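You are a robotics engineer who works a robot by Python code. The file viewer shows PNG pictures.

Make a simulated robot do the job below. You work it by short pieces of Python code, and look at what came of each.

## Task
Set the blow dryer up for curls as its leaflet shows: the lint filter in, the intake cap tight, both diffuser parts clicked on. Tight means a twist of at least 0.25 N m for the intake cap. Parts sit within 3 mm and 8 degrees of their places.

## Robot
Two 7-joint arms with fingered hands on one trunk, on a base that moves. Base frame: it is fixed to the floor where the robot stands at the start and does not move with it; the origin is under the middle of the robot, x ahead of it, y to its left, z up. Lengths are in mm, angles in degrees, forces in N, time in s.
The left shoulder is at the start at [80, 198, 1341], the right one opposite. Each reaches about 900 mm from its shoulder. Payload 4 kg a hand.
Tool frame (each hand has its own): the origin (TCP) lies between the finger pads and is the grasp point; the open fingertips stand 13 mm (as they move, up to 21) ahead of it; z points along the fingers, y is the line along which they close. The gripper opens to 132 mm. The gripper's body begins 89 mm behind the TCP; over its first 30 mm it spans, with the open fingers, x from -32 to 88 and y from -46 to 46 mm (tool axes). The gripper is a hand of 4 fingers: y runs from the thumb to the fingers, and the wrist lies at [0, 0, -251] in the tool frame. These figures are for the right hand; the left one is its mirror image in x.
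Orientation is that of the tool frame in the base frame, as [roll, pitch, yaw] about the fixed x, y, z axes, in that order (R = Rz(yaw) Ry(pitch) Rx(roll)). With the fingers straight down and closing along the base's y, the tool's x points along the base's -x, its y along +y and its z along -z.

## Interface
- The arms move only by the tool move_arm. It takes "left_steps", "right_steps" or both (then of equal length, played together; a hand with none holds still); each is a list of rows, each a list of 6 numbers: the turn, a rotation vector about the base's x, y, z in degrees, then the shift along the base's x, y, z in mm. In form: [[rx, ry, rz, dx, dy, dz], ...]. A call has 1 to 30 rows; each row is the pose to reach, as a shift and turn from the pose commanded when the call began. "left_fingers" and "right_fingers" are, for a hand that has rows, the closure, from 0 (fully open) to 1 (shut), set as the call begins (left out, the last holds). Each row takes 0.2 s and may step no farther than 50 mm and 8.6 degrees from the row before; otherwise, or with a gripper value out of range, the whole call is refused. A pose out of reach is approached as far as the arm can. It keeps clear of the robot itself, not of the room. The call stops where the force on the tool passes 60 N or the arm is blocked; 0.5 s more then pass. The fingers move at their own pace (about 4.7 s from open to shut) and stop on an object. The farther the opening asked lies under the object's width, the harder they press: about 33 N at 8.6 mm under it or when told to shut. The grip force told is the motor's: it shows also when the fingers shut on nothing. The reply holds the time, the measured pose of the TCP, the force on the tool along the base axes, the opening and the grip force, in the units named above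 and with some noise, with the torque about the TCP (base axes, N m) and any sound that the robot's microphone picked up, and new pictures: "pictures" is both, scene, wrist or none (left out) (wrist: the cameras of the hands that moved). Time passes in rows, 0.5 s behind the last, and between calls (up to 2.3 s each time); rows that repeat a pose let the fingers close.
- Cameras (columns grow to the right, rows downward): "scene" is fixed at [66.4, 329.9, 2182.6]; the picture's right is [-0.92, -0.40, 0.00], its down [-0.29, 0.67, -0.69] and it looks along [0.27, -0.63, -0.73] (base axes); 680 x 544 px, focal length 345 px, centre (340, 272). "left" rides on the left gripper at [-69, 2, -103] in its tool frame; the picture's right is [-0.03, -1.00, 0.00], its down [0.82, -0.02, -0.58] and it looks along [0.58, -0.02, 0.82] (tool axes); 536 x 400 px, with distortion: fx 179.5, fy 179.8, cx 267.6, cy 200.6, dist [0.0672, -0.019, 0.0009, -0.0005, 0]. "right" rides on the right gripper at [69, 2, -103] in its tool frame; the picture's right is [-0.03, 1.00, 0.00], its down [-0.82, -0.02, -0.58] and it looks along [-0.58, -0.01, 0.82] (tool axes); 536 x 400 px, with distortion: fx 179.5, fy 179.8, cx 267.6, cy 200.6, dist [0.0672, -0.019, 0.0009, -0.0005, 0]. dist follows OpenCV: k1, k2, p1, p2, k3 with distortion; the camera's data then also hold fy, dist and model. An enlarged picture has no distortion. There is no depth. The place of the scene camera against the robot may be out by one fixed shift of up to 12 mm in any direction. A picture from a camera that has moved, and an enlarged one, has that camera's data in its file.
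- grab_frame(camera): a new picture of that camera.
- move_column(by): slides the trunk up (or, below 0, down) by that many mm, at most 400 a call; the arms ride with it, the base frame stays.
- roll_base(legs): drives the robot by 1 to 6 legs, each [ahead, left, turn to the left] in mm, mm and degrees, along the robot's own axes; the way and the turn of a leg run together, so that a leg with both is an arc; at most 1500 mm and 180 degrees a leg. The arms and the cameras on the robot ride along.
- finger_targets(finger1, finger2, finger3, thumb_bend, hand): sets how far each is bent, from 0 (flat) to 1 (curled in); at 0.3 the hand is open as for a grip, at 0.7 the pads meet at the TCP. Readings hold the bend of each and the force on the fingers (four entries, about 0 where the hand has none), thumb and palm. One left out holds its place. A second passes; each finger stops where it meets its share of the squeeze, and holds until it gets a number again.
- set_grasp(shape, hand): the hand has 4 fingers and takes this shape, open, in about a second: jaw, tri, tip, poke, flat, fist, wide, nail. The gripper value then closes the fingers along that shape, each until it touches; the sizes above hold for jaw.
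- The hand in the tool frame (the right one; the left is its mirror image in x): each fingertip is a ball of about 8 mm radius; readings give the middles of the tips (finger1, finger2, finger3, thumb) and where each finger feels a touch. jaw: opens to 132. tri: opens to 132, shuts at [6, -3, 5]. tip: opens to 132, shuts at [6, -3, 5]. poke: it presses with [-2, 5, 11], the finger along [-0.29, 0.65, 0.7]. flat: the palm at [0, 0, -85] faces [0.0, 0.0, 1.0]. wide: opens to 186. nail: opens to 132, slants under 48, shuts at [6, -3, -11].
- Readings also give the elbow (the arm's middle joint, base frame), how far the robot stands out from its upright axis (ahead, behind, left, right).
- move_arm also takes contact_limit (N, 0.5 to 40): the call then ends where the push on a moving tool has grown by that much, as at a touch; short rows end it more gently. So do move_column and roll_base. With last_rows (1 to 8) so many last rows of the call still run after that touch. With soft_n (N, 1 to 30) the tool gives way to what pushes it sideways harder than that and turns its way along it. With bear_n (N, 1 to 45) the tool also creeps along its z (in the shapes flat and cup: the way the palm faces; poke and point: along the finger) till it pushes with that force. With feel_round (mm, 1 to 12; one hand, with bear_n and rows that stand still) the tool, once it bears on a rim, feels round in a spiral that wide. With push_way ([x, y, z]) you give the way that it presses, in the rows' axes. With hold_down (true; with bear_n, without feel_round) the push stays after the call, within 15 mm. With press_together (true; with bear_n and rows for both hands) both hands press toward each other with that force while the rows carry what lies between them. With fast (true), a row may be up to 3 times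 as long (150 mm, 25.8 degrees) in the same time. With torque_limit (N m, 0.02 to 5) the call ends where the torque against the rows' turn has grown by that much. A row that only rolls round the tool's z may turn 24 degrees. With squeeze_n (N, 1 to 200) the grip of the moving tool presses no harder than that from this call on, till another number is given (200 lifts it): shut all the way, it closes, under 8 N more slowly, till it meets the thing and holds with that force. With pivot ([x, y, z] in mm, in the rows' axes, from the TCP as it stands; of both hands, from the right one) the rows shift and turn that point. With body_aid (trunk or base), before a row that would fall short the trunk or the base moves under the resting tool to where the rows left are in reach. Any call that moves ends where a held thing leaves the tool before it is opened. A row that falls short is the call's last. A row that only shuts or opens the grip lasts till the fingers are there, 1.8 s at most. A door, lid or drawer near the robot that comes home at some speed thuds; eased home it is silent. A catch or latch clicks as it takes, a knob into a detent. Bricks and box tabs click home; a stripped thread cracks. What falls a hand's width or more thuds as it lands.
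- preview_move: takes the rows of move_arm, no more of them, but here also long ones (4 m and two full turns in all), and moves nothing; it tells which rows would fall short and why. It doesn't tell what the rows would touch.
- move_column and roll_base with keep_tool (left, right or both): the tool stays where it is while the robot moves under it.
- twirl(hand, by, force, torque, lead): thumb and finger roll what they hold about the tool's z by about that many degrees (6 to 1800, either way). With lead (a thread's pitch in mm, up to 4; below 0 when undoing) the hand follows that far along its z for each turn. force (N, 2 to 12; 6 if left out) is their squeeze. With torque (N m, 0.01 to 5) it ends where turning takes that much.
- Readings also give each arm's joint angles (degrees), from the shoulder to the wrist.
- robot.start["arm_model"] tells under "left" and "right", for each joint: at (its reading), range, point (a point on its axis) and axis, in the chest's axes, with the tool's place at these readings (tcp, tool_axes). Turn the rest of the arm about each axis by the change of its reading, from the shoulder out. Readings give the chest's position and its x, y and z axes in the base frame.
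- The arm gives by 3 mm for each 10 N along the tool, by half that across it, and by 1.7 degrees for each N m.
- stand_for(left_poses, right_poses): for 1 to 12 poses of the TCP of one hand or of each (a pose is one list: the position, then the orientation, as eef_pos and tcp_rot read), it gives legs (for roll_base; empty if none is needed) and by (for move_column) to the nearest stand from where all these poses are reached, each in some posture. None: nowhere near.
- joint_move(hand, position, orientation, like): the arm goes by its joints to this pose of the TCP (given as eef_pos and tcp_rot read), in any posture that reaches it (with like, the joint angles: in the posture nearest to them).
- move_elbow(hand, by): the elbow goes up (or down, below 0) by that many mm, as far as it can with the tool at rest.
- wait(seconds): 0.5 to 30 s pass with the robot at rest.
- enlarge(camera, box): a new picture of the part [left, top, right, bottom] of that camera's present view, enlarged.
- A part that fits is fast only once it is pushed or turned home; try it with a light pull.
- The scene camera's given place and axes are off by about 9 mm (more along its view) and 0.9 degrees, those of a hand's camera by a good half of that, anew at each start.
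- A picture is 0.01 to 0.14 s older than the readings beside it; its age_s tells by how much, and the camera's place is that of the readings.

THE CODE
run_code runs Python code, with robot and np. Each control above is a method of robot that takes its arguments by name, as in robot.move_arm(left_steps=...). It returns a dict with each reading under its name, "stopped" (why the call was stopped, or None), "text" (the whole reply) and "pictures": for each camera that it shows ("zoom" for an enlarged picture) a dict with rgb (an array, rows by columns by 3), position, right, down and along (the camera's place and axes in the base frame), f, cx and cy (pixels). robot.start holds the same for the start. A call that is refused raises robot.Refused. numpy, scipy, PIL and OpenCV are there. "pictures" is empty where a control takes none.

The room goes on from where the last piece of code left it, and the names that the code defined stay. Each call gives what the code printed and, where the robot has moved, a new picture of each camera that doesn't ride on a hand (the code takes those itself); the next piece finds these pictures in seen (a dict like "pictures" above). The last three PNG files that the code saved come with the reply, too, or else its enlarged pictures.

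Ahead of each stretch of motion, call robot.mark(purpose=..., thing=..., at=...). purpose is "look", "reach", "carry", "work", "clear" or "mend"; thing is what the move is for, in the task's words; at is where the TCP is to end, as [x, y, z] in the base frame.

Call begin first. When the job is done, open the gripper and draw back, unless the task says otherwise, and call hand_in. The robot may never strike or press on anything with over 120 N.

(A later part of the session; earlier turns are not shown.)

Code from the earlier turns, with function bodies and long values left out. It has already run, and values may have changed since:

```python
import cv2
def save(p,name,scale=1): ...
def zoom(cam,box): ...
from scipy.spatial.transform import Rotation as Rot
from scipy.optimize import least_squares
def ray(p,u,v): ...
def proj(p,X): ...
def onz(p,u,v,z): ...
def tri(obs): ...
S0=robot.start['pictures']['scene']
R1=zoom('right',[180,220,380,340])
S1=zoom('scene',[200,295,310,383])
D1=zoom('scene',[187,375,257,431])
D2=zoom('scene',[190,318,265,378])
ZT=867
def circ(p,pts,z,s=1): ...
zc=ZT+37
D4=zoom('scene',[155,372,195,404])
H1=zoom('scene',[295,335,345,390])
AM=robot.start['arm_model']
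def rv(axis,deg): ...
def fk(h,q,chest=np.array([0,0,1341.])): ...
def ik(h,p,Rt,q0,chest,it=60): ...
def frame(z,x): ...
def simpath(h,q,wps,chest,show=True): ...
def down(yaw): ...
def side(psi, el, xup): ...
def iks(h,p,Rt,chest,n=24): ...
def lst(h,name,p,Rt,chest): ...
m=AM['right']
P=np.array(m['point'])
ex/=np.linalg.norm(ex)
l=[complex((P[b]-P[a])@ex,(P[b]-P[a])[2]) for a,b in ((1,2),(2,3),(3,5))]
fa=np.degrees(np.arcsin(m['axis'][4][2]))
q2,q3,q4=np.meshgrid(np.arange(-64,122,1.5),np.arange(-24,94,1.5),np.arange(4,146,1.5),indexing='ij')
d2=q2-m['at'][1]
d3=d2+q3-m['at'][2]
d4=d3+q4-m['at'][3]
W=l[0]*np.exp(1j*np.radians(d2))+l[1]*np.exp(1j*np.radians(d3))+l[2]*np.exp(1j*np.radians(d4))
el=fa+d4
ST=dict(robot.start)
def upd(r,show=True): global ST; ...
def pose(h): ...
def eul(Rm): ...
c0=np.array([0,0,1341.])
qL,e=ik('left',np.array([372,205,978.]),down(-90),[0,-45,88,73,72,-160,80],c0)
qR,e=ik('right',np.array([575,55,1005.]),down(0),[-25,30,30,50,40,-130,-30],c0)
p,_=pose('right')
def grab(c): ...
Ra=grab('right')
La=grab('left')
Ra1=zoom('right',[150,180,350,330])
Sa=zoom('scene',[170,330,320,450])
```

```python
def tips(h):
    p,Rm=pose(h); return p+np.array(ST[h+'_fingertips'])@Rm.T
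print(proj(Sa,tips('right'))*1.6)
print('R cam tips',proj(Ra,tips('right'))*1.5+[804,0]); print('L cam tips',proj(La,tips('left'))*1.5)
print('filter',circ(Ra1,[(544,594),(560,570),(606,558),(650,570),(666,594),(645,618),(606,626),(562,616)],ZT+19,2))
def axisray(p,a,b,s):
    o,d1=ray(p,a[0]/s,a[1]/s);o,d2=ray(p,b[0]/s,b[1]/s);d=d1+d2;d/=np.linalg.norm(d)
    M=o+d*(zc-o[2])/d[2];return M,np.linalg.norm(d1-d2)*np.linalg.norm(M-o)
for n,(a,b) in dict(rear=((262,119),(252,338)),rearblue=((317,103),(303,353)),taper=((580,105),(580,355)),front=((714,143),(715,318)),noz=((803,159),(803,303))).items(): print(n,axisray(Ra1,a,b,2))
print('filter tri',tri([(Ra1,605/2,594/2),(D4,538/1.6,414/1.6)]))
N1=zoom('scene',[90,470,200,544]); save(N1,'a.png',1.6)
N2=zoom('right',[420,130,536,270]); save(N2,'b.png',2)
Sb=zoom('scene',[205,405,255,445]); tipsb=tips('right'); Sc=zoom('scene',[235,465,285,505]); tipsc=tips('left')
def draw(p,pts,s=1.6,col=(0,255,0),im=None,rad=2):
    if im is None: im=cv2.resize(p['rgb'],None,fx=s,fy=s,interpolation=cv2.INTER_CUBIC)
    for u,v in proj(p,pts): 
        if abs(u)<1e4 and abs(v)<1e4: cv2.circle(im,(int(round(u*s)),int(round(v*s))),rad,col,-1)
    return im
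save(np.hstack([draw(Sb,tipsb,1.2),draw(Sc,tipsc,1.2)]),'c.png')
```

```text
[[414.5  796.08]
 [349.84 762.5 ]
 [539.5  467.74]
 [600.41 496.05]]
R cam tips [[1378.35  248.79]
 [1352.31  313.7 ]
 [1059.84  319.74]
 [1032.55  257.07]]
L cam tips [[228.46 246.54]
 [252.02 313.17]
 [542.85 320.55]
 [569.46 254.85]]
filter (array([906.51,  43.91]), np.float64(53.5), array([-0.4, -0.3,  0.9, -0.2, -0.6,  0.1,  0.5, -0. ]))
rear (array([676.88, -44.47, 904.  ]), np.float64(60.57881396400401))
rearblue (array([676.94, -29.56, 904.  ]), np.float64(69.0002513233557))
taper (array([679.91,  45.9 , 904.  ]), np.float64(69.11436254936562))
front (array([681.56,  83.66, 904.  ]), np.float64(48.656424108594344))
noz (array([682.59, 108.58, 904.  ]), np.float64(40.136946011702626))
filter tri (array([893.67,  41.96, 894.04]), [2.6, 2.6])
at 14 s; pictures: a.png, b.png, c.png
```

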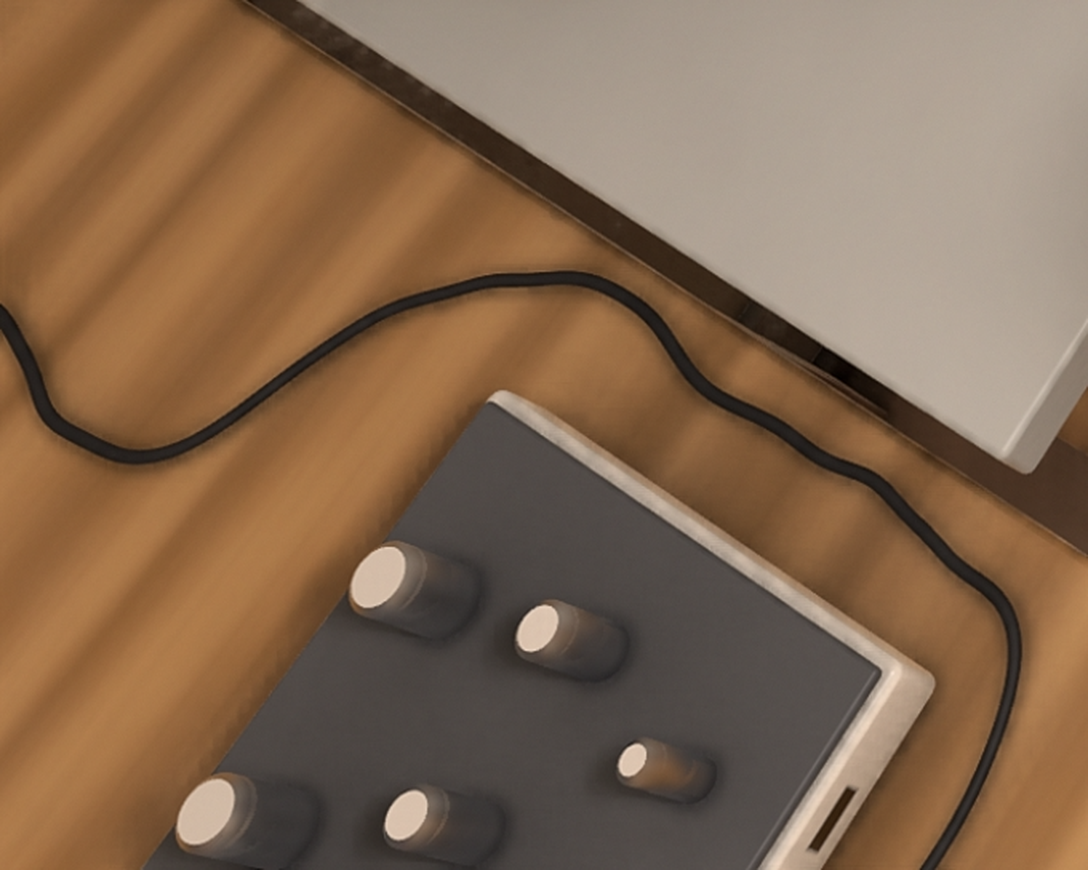

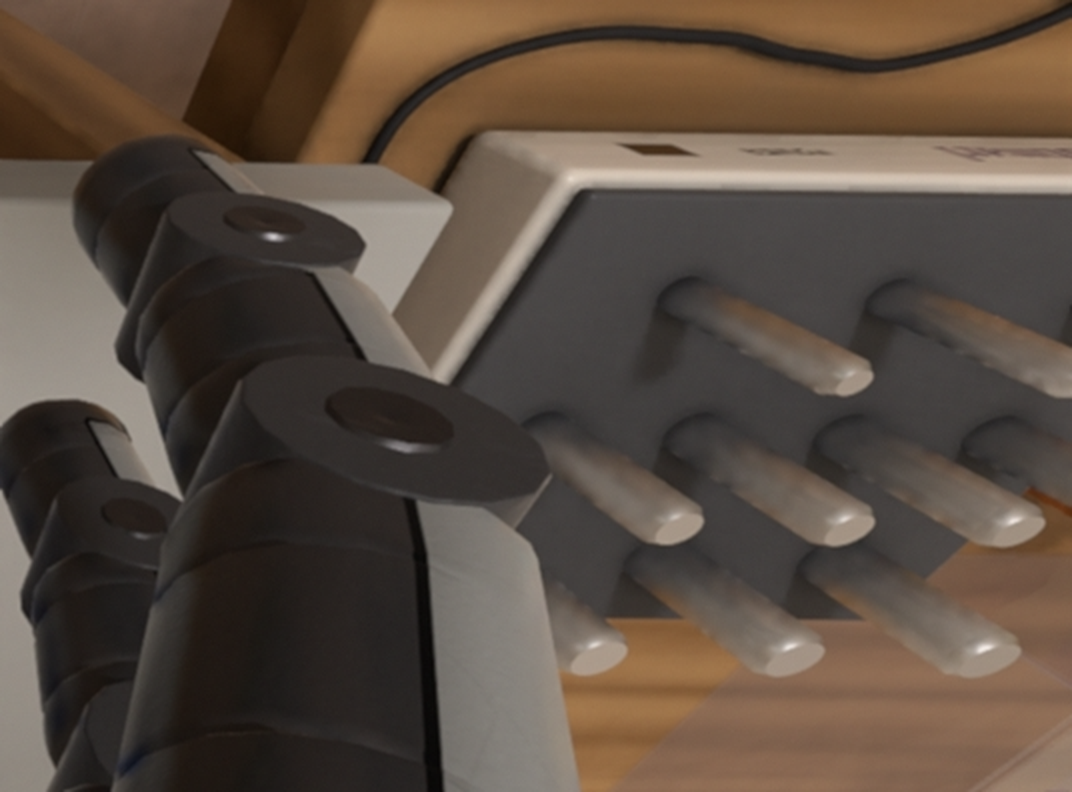

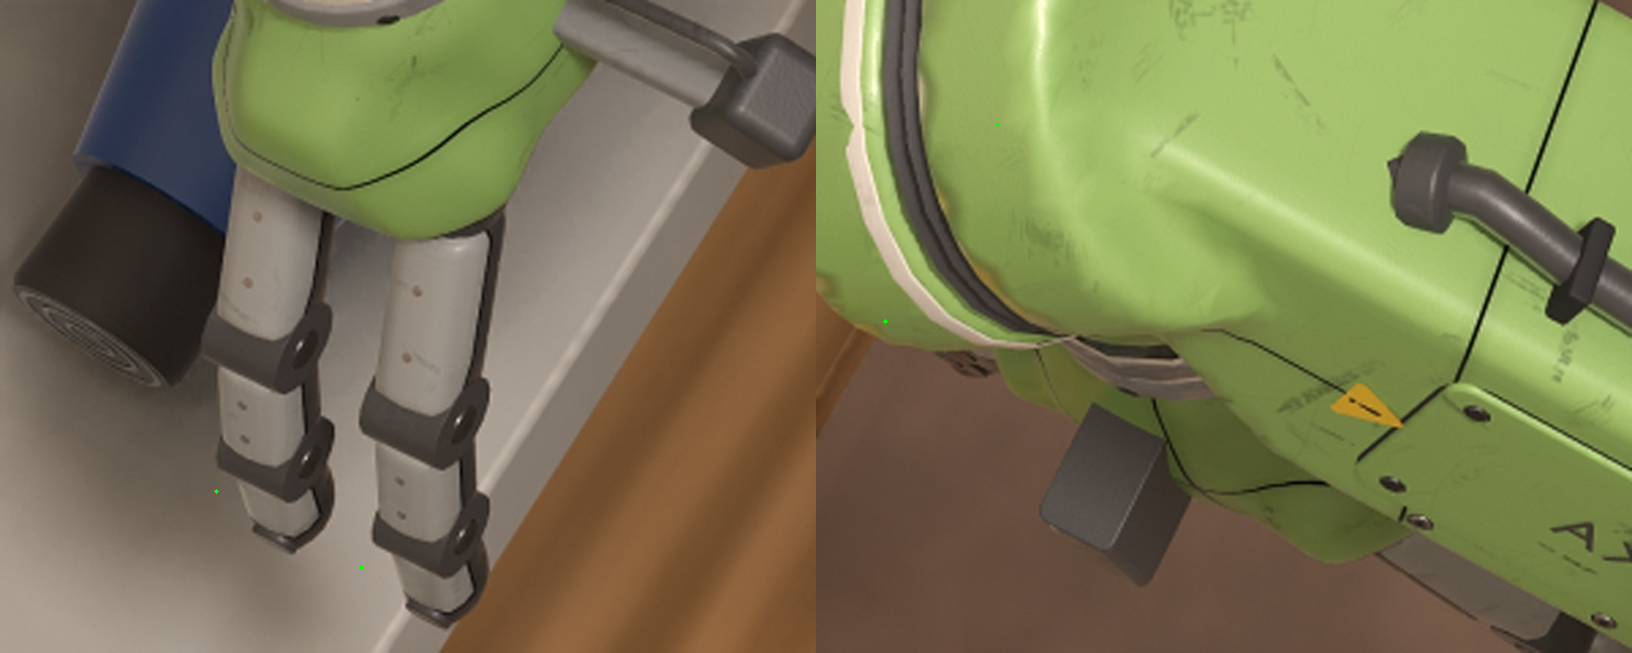

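```python
TR=zoom('right',[125,145,425,245]);TL=zoom('left',[115,150,415,250])
print(TR['f'],TR['rgb'].shape)
TR1=zoom('right',[120,150,230,240]);TR2=zoom('right',[330,145,440,235])
TL1=zoom('left',[105,152,215,242]);TL2=zoom('left',[330,155,440,245])
def ball(p,C,im,s,r=8,col=(0,255,0)):
    o=np.array(p['position']);d=C-o;D=np.linalg.norm(d);d/=D
    F=frame(d,[0.3,0.5,0.8]);t=np.linspace(0,2*np.pi,48)
    return draw(p,C+r*(np.outer(np.cos(t),F[:,0])+np.outer(np.sin(t),F[:,1])),s,col,im,1)
def tipim(p,h,s=1.5,g=0.6):
    im=cv2.resize((255*(p['rgb']/255.)**g).astype(np.uint8),None,fx=s,fy=s,interpolation=cv2.INTER_CUBIC)
    for C in tips(h): ball(p,C,im,s)
    return im
save(np.hstack([tipim(TR1,'right'),tipim(TR2,'right')]),'a.png')
save(np.hstack([tipim(TL1,'left'),tipim(TL2,'left')]),'b.png')
PA={h:pose(h) for h in('left','right')};TA={h:tips(h) for h in PA}
```

```text
332.1 (396, 536, 3)
at 14 s; pictures: a.png, b.png
```

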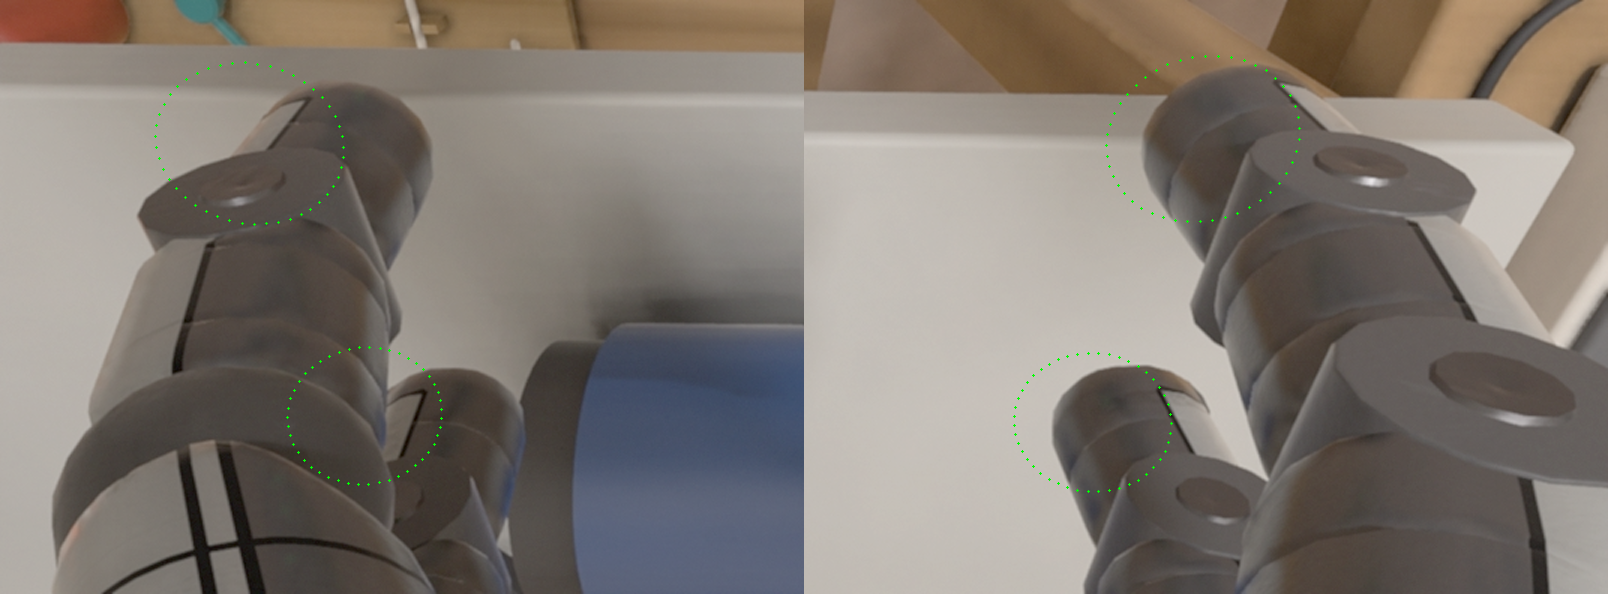

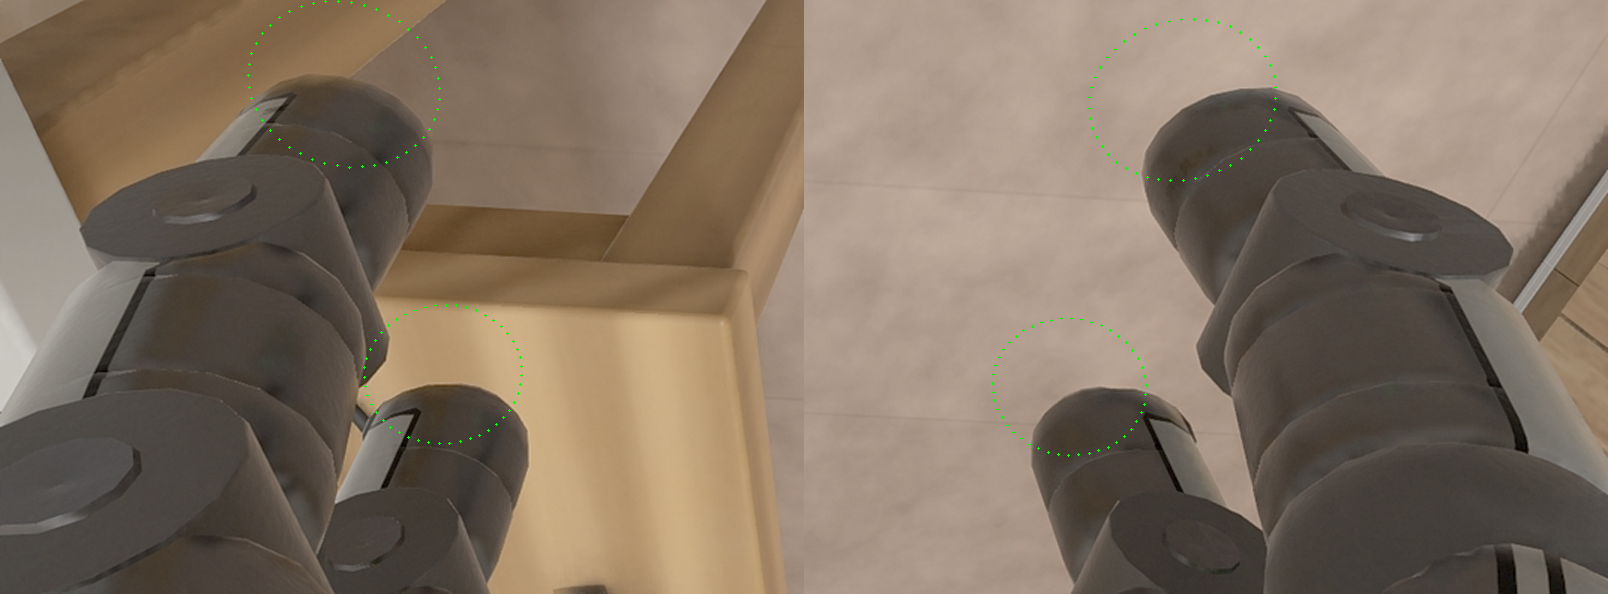

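```python
Ra2=zoom('right',[0,160,140,310]); Ra3=zoom('right',[200,235,340,325])
robot.mark(purpose='reach',thing='lint filter',at=[865,25,1005])
r=upd(robot.roll_base(legs=[[300,-35,0]]))
print({k:v for k,v in r['pictures']['scene'].items() if k!='rgb'})
Rb=grab('right');Lb=grab('left')
save(np.hstack([Lb['rgb'],Rb['rgb']]),'a.png',1.5)
Rb1=zoom('right',[130,0,400,200]);save(Rb1,'b.png',2)
save(Ra3,'c.png',2)
```

```text
t: 21.9
left_eef_pos: [669.4, 170.8, 977.5]
left_tcp_rot: [180.0, 0.3, 89.7]
left_ft_force: [0.1, 0.0, -0.5]
left_torque: [0.02, 0.01, 0.0]
left_gripper_width: 132.1
left_grasp_force: 0.0
left_shape: jaw
left_bend: [0.3, 0.3, 0.3, 0.3]
left_finger forces: [0.1, 0.0, 0.1, 0.0, 0.1, 0.1]
left_fingertips: [[-17.7, 73.7, 5.6], [18.1, 74.2, 5.3], [18.5, -73.9, 5.0], [-17.9, -73.6, 5.8]]
left_joint angles: [1.6, -50.4, 88.7, 79.3, 72.3, -161.6, 70.3]
left_elbow: [380.4, 161.0, 1122.2]
right_eef_pos: [864.2, 24.5, 1005.6]
right_tcp_rot: [180.0, 0.2, 179.9]
right_ft_force: [-1.1, 0.8, 0.4]
right_torque: [0.0, -0.12, -0.02]
right_gripper_width: 131.8
right_grasp_force: 0.1
right_shape: jaw
right_bend: [0.3, 0.3, 0.3, 0.3]
right_finger forces: [0.1, 0.0, 0.0, 0.0, 0.0, 1.0]
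right_fingertips: [[17.8, 74.7, 4.5], [-17.7, 74.4, 5.1], [-17.5, -74.3, 5.0], [17.5, -74.2, 5.1]]
right_joint angles: [-28.0, 25.6, 62.6, 16.2, 47.8, -131.2, -14.1]
right_elbow: [593.5, -118.8, 1216.8]
trunk travel left (down, up): [-747.0, 93.0]
robot x, y, heading: [300.2, -33.1, -0.1]
stands out: [619.0, 275.0, 275.0, 288.0]
chest position: [301.8, -33.7, 1338.6]
chest axes: [[1.0, 0.0002, -0.0018], [-0.0002, 1.0, -0.0008], [0.0018, 0.0008, 1.0]]
stops so far: 1
stopped in leg 1: the robot was blocked (the scanner: something stands in an arm's way); the commanded pose is now the measured one
{'position': array([  66.4,  329.9, 2182.6]), 'right': array([-0.92, -0.4 ,  0.  ]), 'down': array([-0.29,  0.67, -0.69]), 'along': array([ 0.27, -0.63, -0.73]), 'f': 344.9, 'cx': 340.0, 'cy': 272.0, 'age_s': 0.078}
at 22 s; pictures: scene, a.png, b.png, c.png
```

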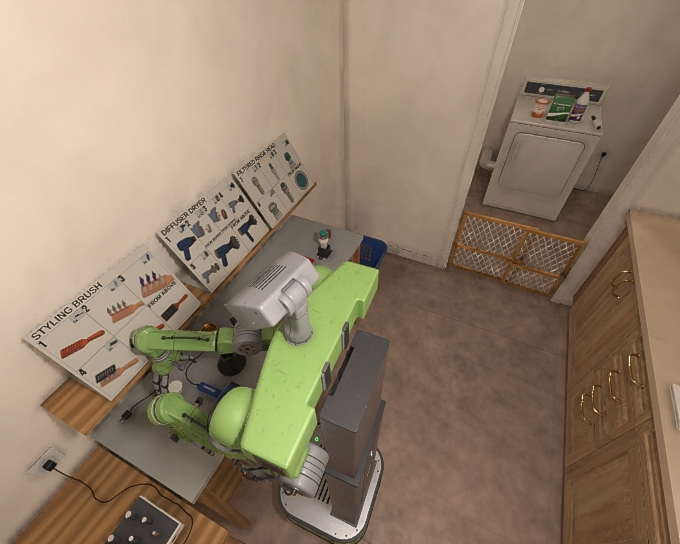

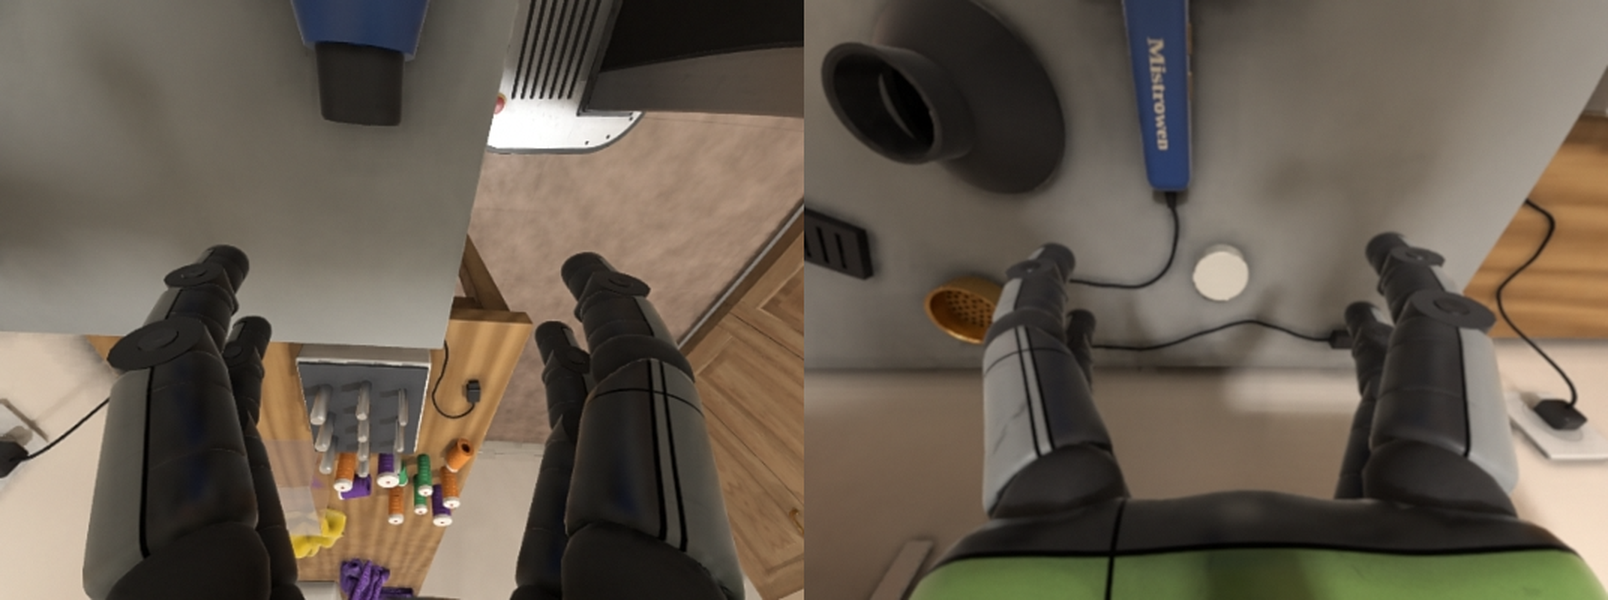

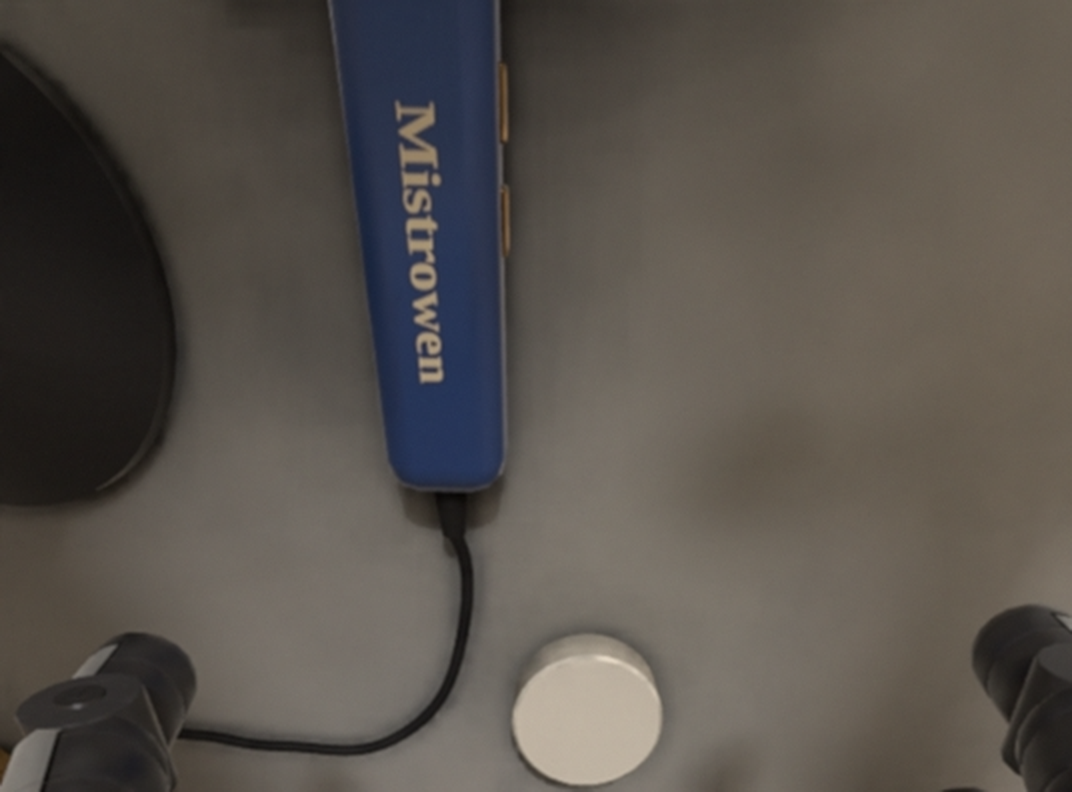

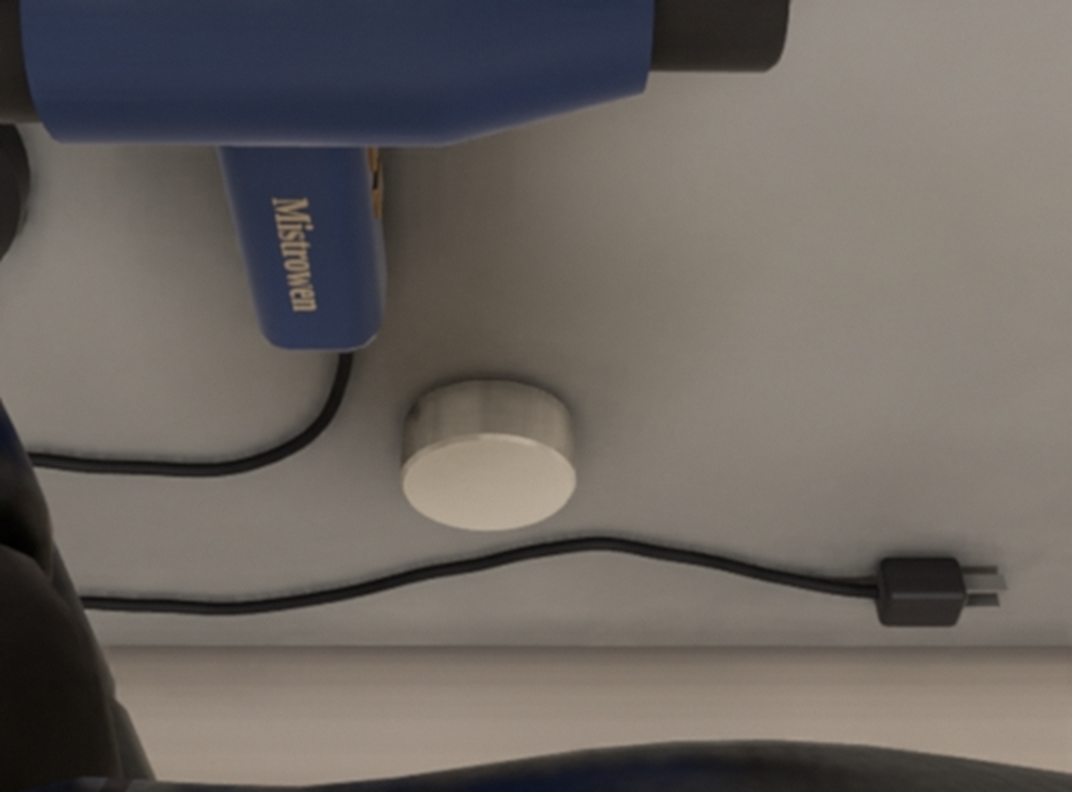

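```python
Sd=zoom('scene',[100,300,230,420]);save(Sd,'a.png',1.6)
Se=zoom('scene',[20,350,140,460]);save(Se,'b.png',1.6)
Rb2=zoom('right',[0,220,200,400]);Rb3=zoom('right',[336,220,536,400]);save(np.hstack([Rb2['rgb'],Rb3['rgb']]),'c.png',1.5)
```

```text
at 22 s; pictures: a.png, b.png, c.png
```

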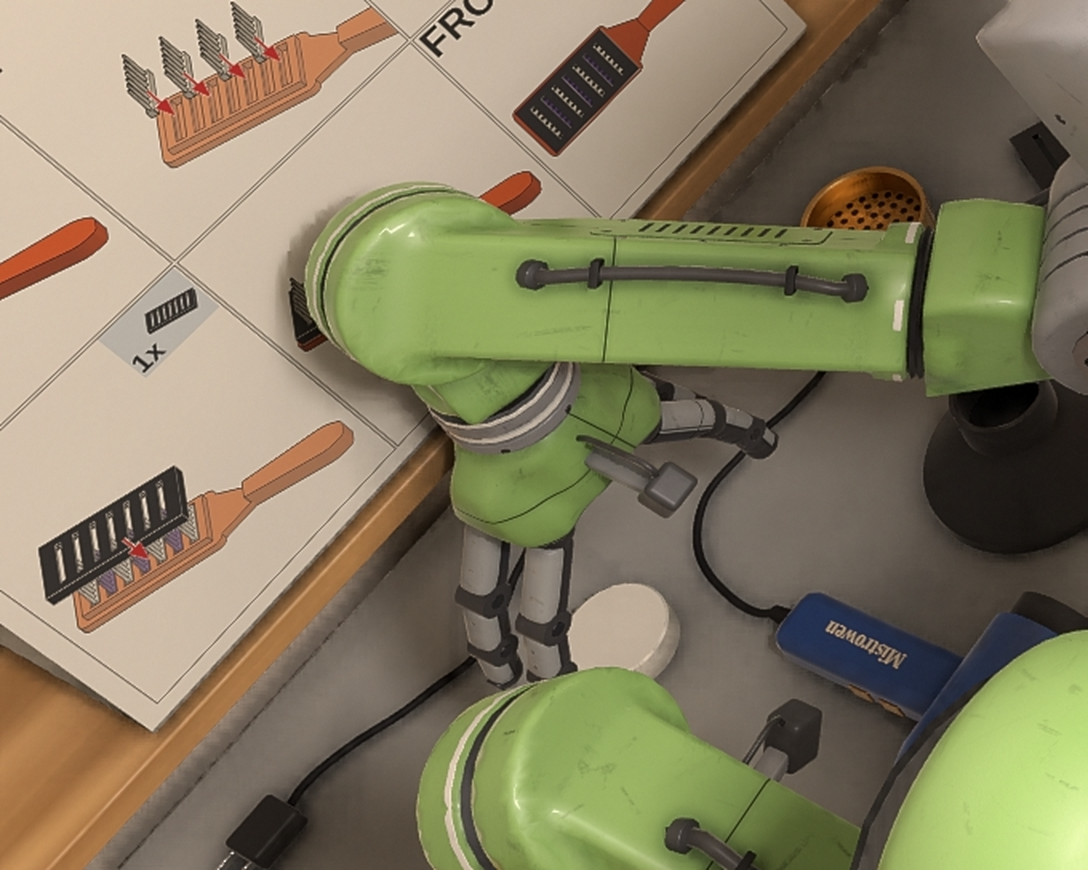

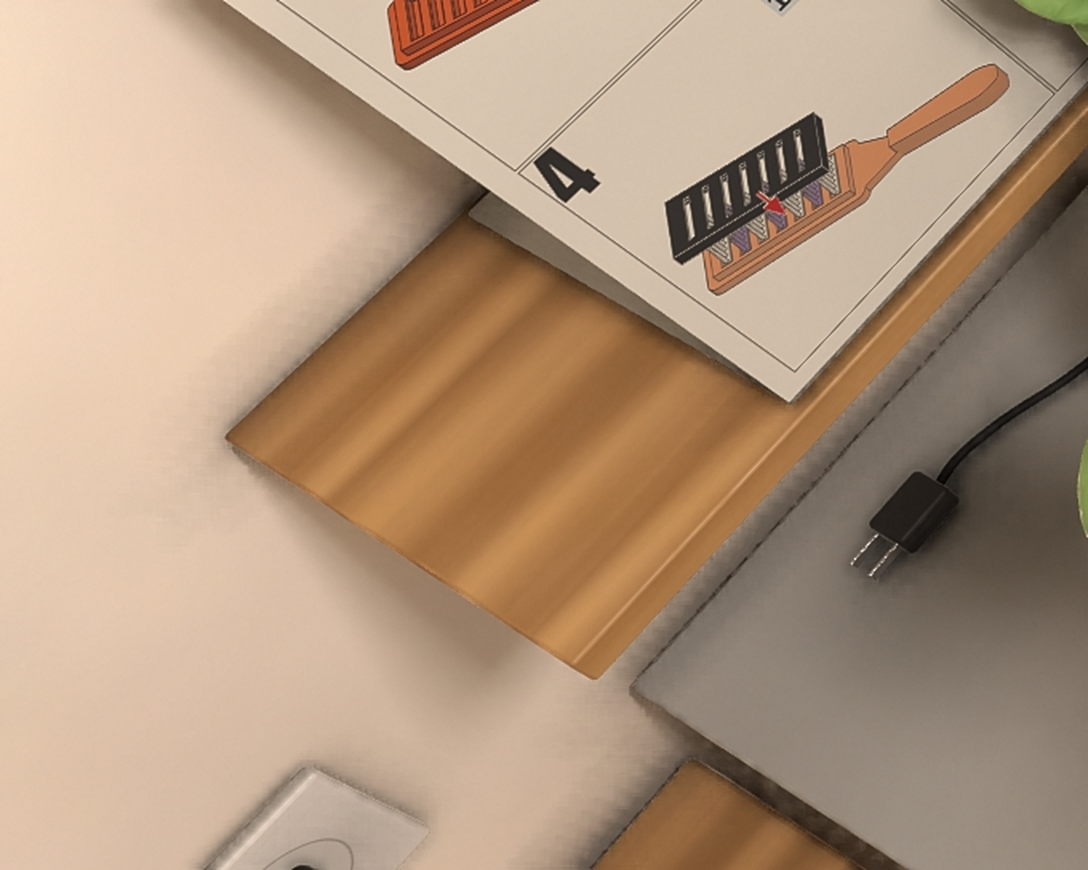

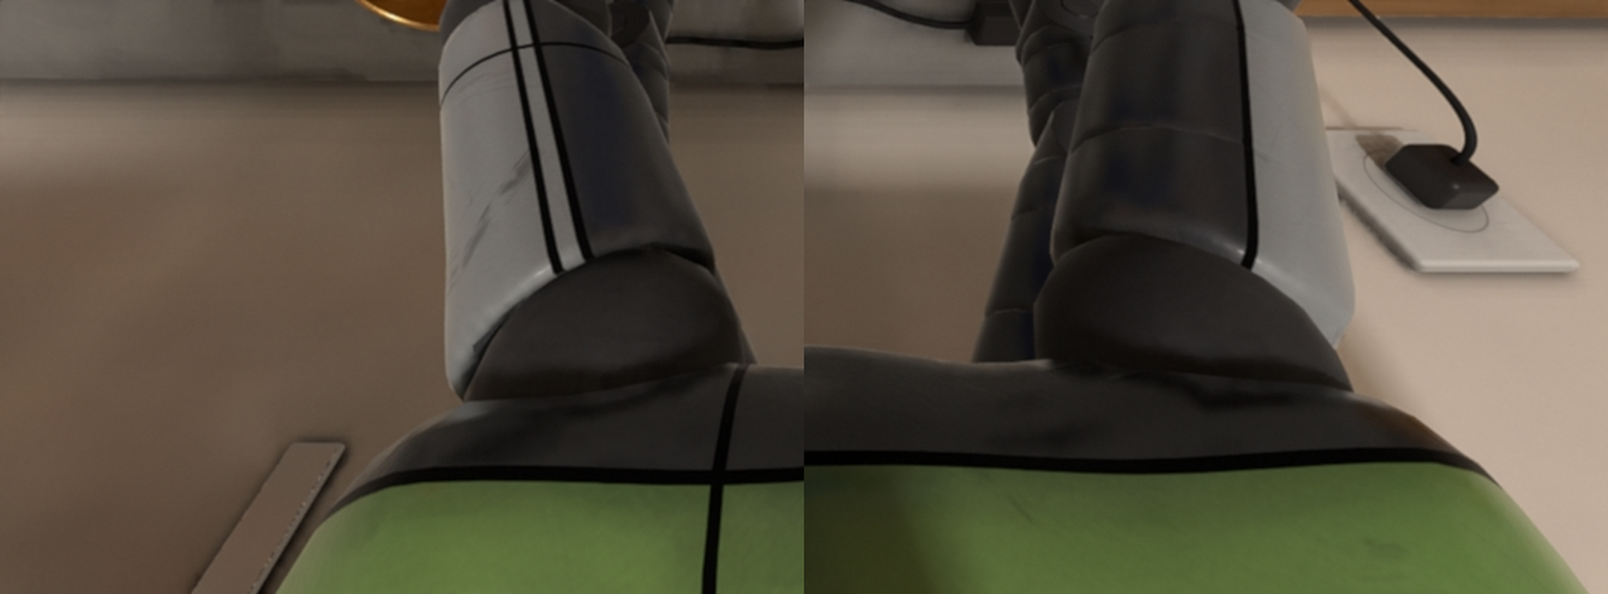

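```python
Lb1=zoom('left',[180,210,320,315]);Lb2=zoom('left',[170,0,310,105]);Rb4=zoom('right',[0,0,200,150]);Rb5=zoom('right',[60,160,160,235]);Rb6=zoom('right',[238,152,318,212]);Rb7=zoom('right',[0,120,100,195])
save(np.hstack([Lb1['rgb'],Lb2['rgb']]),'a.png',1.5)
g=lambda p,e=0.6:(255*(p['rgb']/255.)**e).astype(np.uint8)
save(np.hstack([g(Rb4),Rb5['rgb']]),'b.png',1.5)
save(np.hstack([Rb6['rgb'],g(Rb7)]),'c.png',1.5)
for xw in (1050,1060,1070):
    o,d=ray(Se,225/1.6,438/1.6);B=o+d*(xw-o[0])/d[0]
    print(B,onz(Se,575/1.6,663/1.6,B[2]),onz(Sd,860/1.6,10/1.6,B[2]),onz(S0,315,183,B[2]))
print(Rb['position'],Rb1['position'],Rb6['position'])
```

```text
[1050.    303.93 1164.28] [ 859.75  309.47 1164.28] [ 839.11 -215.16 1164.28] [  828.6  -1097.3   1164.28]
[1060.    303.66 1153.93] [ 867.82  309.26 1153.93] [ 846.96 -220.7  1153.93] [  836.35 -1111.81  1153.93]
[1070.    303.4  1143.58] [ 875.88  309.05 1143.58] [ 854.82 -226.25 1143.58] [  844.1  -1126.32  1143.58]
[ 792.2   28.6 1108.1] [ 792.2   28.6 1108.1] [ 792.2   28.6 1108.1]
at 22 s; pictures: a.png, b.png, c.png
```

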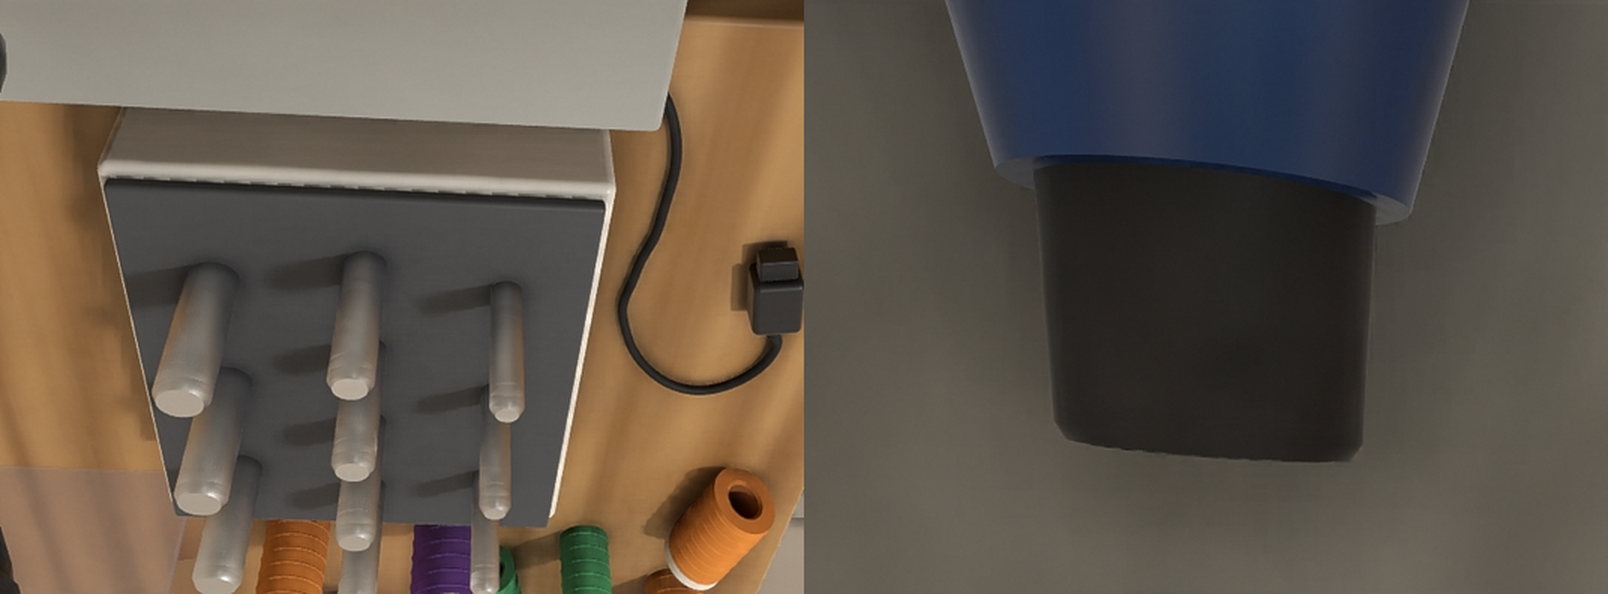

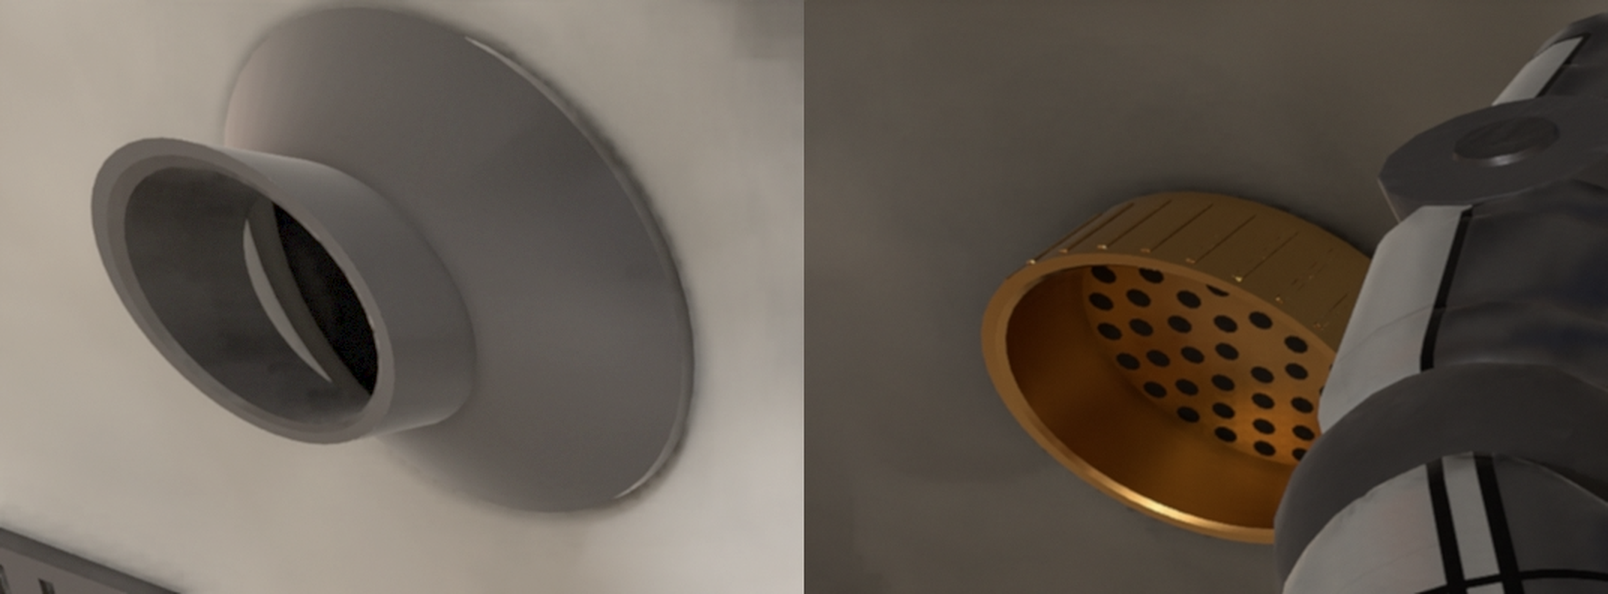

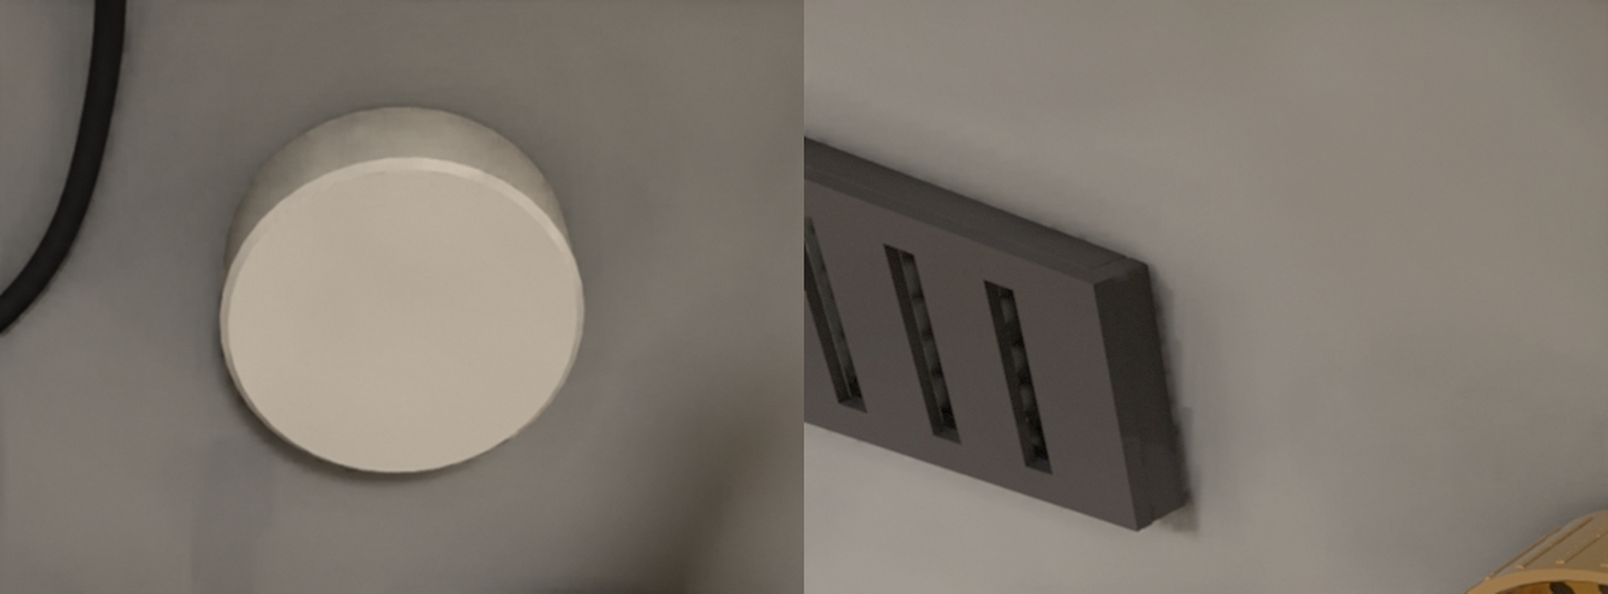

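```python
CAL={'scene':np.zeros(6),'left':np.zeros(6),'right':np.zeros(6)}
def cal(p,cam,c=None,extra=np.zeros(6)):
    c=CAL[cam] if c is None else c
    Rm=np.stack([p['right'],p['down'],p['along']],1)
    R2=Rot.from_rotvec(np.radians(extra[:3])).as_matrix()@Rm@Rot.from_rotvec(np.radians(c[:3])).as_matrix()
    q=dict(p);q['position']=np.array(p['position'])+Rm@c[3:]+extra[3:];q['right'],q['down'],q['along']=R2.T
    return q
# obs: (pic,cam,view,u,v,scale)
pts={
'b1':[(R1,'right',0,323,239,1.5),(S1,'scene',-1,699,514,1.5)],'b2':[(R1,'right',0,322,298,1.5),(S1,'scene',-1,608,474,1.5)],
'b3':[(R1,'right',0,113,241,1.5),(S1,'scene',-1,815,340,1.5)],'b4':[(R1,'right',0,128,298,1.5),(S1,'scene',-1,727,304,1.5)],
'k1':[(R1,'right',0,288,447,1.5),(S1,'scene',-1,320,296,1.5),(Rb7,'right',2,1094-804,284,1.5)],'k2':[(R1,'right',0,255,480,1.5),(S1,'scene',-1,271,226,1.5),(Rb7,'right',2,1138-804,531,1.5)],
'M1':[(D1,'scene',-1,421,268,1.6),(Rb1,'right',2,433,102,2),(Ra3,'right',1,307,199,2)],
'M2':[(D1,'scene',-1,435,237,1.6),(Rb1,'right',2,396,101,2),(Ra3,'right',1,274,198,2)],
'n':[(D1,'scene',-1,272,165,1.6),(Rb1,'right',2,420,384,2),(Ra3,'right',1,294,311,2)],
'tc':[(N1,'scene',-1,1003,457,1.6),(N2,'right',1,451,207,2),(Lb1,'left',4,659,130,1.5)],
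'p1':[(N1,'scene',-1,632,760,1.6),(N2,'right',1,853,382,2),(Lb1,'left',4,507,414,1.5)],
'p2':[(N1,'scene',-1,537,628,1.6),(N2,'right',1,677,528,2),(Lb1,'left',4,349,388,1.5)],
'p3':[(N1,'scene',-1,378,577,1.6),(N2,'right',1,597,659,2),(Lb1,'left',4,180,403,1.5)],
'p4':[(N1,'scene',-1,406,815,1.6),(N2,'right',1,849,532,2),(Lb1,'left',4,352,470,1.5)],
'p5':[(N1,'scene',-1,206,812,1.6),(N2,'right',1,794,662,2),(Lb1,'left',4,199,504,1.5)],
'sock':[(Se,'scene',-1,310,770,1.6),(Rb3,'right',2,1421-804,268,1.5)],
}
circs={
'ftop':([900,40,886,27.7],[(D4,'scene',-1,1.6,[(350,470),(470,280),(590,240),(727,350),(620,540),(490,588)]),(Rb6,'right',2,1.5,[(220,318),(402,157),(584,310),(395,472),(270,210),(530,200)]),(Ra3,'right',1,2,[(402,481),(489,433),(576,481),(489,530)])]),
'fbot':([900,40,867,27.7],[(D4,'scene',-1,1.6,[(440,615),(520,640),(690,570),(770,410)]),(Rb6,'right',2,1.5,[(400,107),(270,160),(520,152)]),(Ra3,'right',1,2,[(487,380),(425,397),(550,396)])]),
'btop':([765,-145,945,26],[(D2,'scene',-1,1.6,[(447,540),(470,480),(570,434),(638,500),(570,590),(470,587)]),(Rb4,'right',2,1.5,[(91,205),(160,137),(270,180),(396,365),(320,443),(180,368)])]),
'bbot':([765,-145,867,60],[(D2,'scene',-1,1.6,[(398,740),(450,812),(570,847),(690,817),(775,745),(819,640)]),(Rb4,'right',2,1.5,[(694,360),(645,205),(540,80),(665,460)]),(R1,'right',0,1.5,[(525,309),(450,327),(595,329)])]),
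'ctop':([943,-231,889,37],[(D2,'scene',-1,1.6,[(150,205),(240,90),(370,92),(402,150),(320,260),(180,260)]),(Rb5,'right',2,1.5,[(981-804,335),(1110-804,252),(1250-804,287),(1100-804,493),(1250-804,543)])]),
}
nt=np.array([[18,74,5],[-18,74,5],[-18,-74,5],[18,-74,5.]])
NOM={'right':(np.array([69,2,-103.]),None),'left':(np.array([-69,2,-103.]),None)}
TW={h:PA[h][0]+(nt*([1,1,1] if h=='right' else [-1,1,1]))@PA[h][1].T for h in PA}
known=[(TR1,'right',341,164,1.5,TW['right'][3],.3),(TR1,'right',450,437,1.5,TW['right'][2],.3),(TR2,'right',1240-804,149,1.5,TW['right'][0],.3),(TR2,'right',1132-804,435,1.5,TW['right'][1],.3)]
for p,i,du,dv in ((TL1,0,-6,74),(TL1,1,7,80),(TL2,3,55,69),(TL2,2,41,69)):
    u,v=proj(p,TA['left'][i])[0]*1.5;known.append((p,'left',u+du,v+dv,1.5,TW['left'][i],.3))
known+=[(Sb,'scene',297,510,1.2,TW['right'][1],1.5),(Sb,'scene',448,586,1.2,TW['right'][0],1.5)]
pn=list(pts);cn=list(circs)
def unpack(x):
    C={k:x[6*i:6*i+6] for i,k in enumerate(('scene','left','right'))};V=np.vstack([x[18:48].reshape(5,6),np.zeros(6)])
    return C,V,x[48:48+3*len(pn)].reshape(-1,3),x[48+3*len(pn):].reshape(-1,4)
def res(x):
    C,V,PP,CC=unpack(x);out=[C['scene'][:3]/.6,C['scene'][3:]/10,C['left'][:3]/.35,C['left'][3:]/4,C['right'][:3]/.35,C['right'][3:]/4,V[:5,:3].ravel()/.12,V[:5,3:].ravel()/1.0]
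    for p,cam,u,v,s,Xk,sg in known:
        o,d=ray(cal(p,cam,C[cam]),u/s,v/s);out.append(np.cross(Xk-o,d)/sg)
    for k,Xk in zip(pn,PP):
        for p,cam,vw,u,v,s in pts[k]:
            o,d=ray(cal(p,cam,C[cam],V[vw]),u/s,v/s);out.append(np.cross(Xk-o,d)/.7)
    for k,c in zip(cn,CC):
        for p,cam,vw,s,uv in circs[k][1]:
            q=cal(p,cam,C[cam],V[vw]);out.append(np.array([np.linalg.norm(onz(q,u/s,v/s,c[2])[:2]-c[:2])-c[3] for u,v in uv])/.7)
    out+= [(CC[0,:2]-CC[1,:2])/.1,[(CC[0,3]-CC[1,3])/.1],(CC[2,:2]-CC[3,:2])/.1,[(CC[1,2]-1-CC[3,2])/.7]]
    return np.concatenate(out)
x0=np.r_[np.zeros(48),np.concatenate([tri([(p,u/s,v/s) for p,_,_,u,v,s in pts[k]])[0] for k in pn]),np.concatenate([circs[k][0] for k in cn])]
sol=least_squares(res,x0,loss='soft_l1',f_scale=2);C,V,PP,CC=unpack(sol.x)
print('rms',np.sqrt(np.mean(sol.fun**2)),abs(sol.fun).max());print(C);print(V)
for k,a in zip(pn,PP):print(k,a)
for k,a in zip(cn,CC):print(k,a)
CAL.update(C)
Sec=cal(Se,'scene');Sdc=cal(Sd,'scene');S0c=cal(S0,'scene')
for xw in PP[-1][0]+np.array([0,8,16]):
    o,d=ray(Sec,225/1.6,438/1.6);B=o+d*(xw-o[0])/d[0]
    print(B,onz(Sec,575/1.6,663/1.6,B[2]),onz(Sdc,860/1.6,10/1.6,B[2]),onz(S0c,315,183,B[2]))
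```

```text
rms 0.6168903021730063 3.9818496486978767
{'scene': array([-0.3 , -0.31,  1.3 ,  0.72,  2.02,  9.95]), 'left': array([ 0.23,  0.06,  0.22, -2.65, -7.36,  3.63]), 'right': array([ 0.53,  0.04,  0.4 , -7.46, -0.41, -3.36])}
[[-0.   -0.04  0.1  -0.2   0.62  0.54]
 [-0.05 -0.01 -0.08  0.69 -0.27  0.07]
 [ 0.06  0.05  0.01  0.85 -0.84 -0.17]
 [ 0.   -0.   -0.    0.    0.   -0.  ]
 [ 0.03  0.01  0.06 -0.5  -0.03  0.07]
 [ 0.    0.    0.    0.    0.    0.  ]]
b1 [ 642.24 -263.46  862.1 ]
b2 [ 692.64 -266.21  862.78]
b3 [ 637.92 -368.66  862.94]
b4 [ 688.03 -371.13  862.82]
k1 [ 878.4  -300.45  858.94]
k2 [ 926.59 -327.54  859.53]
M1 [758.49  -1.93 893.44]
M2 [758.64  -9.78 893.74]
n [813.66 -12.59 885.53]
tc [622.4  320.81 848.96]
p1 [665.72 428.65 875.58]
p2 [718.06 414.27 875.29]
p3 [775.13 423.32 875.53]
p4 [720.53 465.76 875.53]
p5 [778.3  488.75 875.81]
sock [1111.5   376.69  960.47]
ftop [929.74  33.35 869.21  28.24]
fbot [929.73  33.35 851.06  28.24]
btop [ 787.99 -148.38  928.04   26.56]
bbot [ 787.99 -148.39  850.39   60.61]
ctop [ 966.71 -237.07  874.56   37.81]
[1111.5   297.51 1126.62] [ 910.46  305.92 1126.62] [ 876.43 -236.13 1126.62] [  845.28 -1131.84  1126.62]
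[1119.5   297.3  1118.59] [ 916.92  305.78 1118.59] [ 882.63 -240.43 1118.59] [  851.24 -1143.01  1118.59]
[1127.5   297.09 1110.57] [ 923.38  305.63 1110.57] [ 888.83 -244.73 1110.57] [  857.2  -1154.17  1110.57]
at 22 s; pictures: none, as the robot has not moved
```

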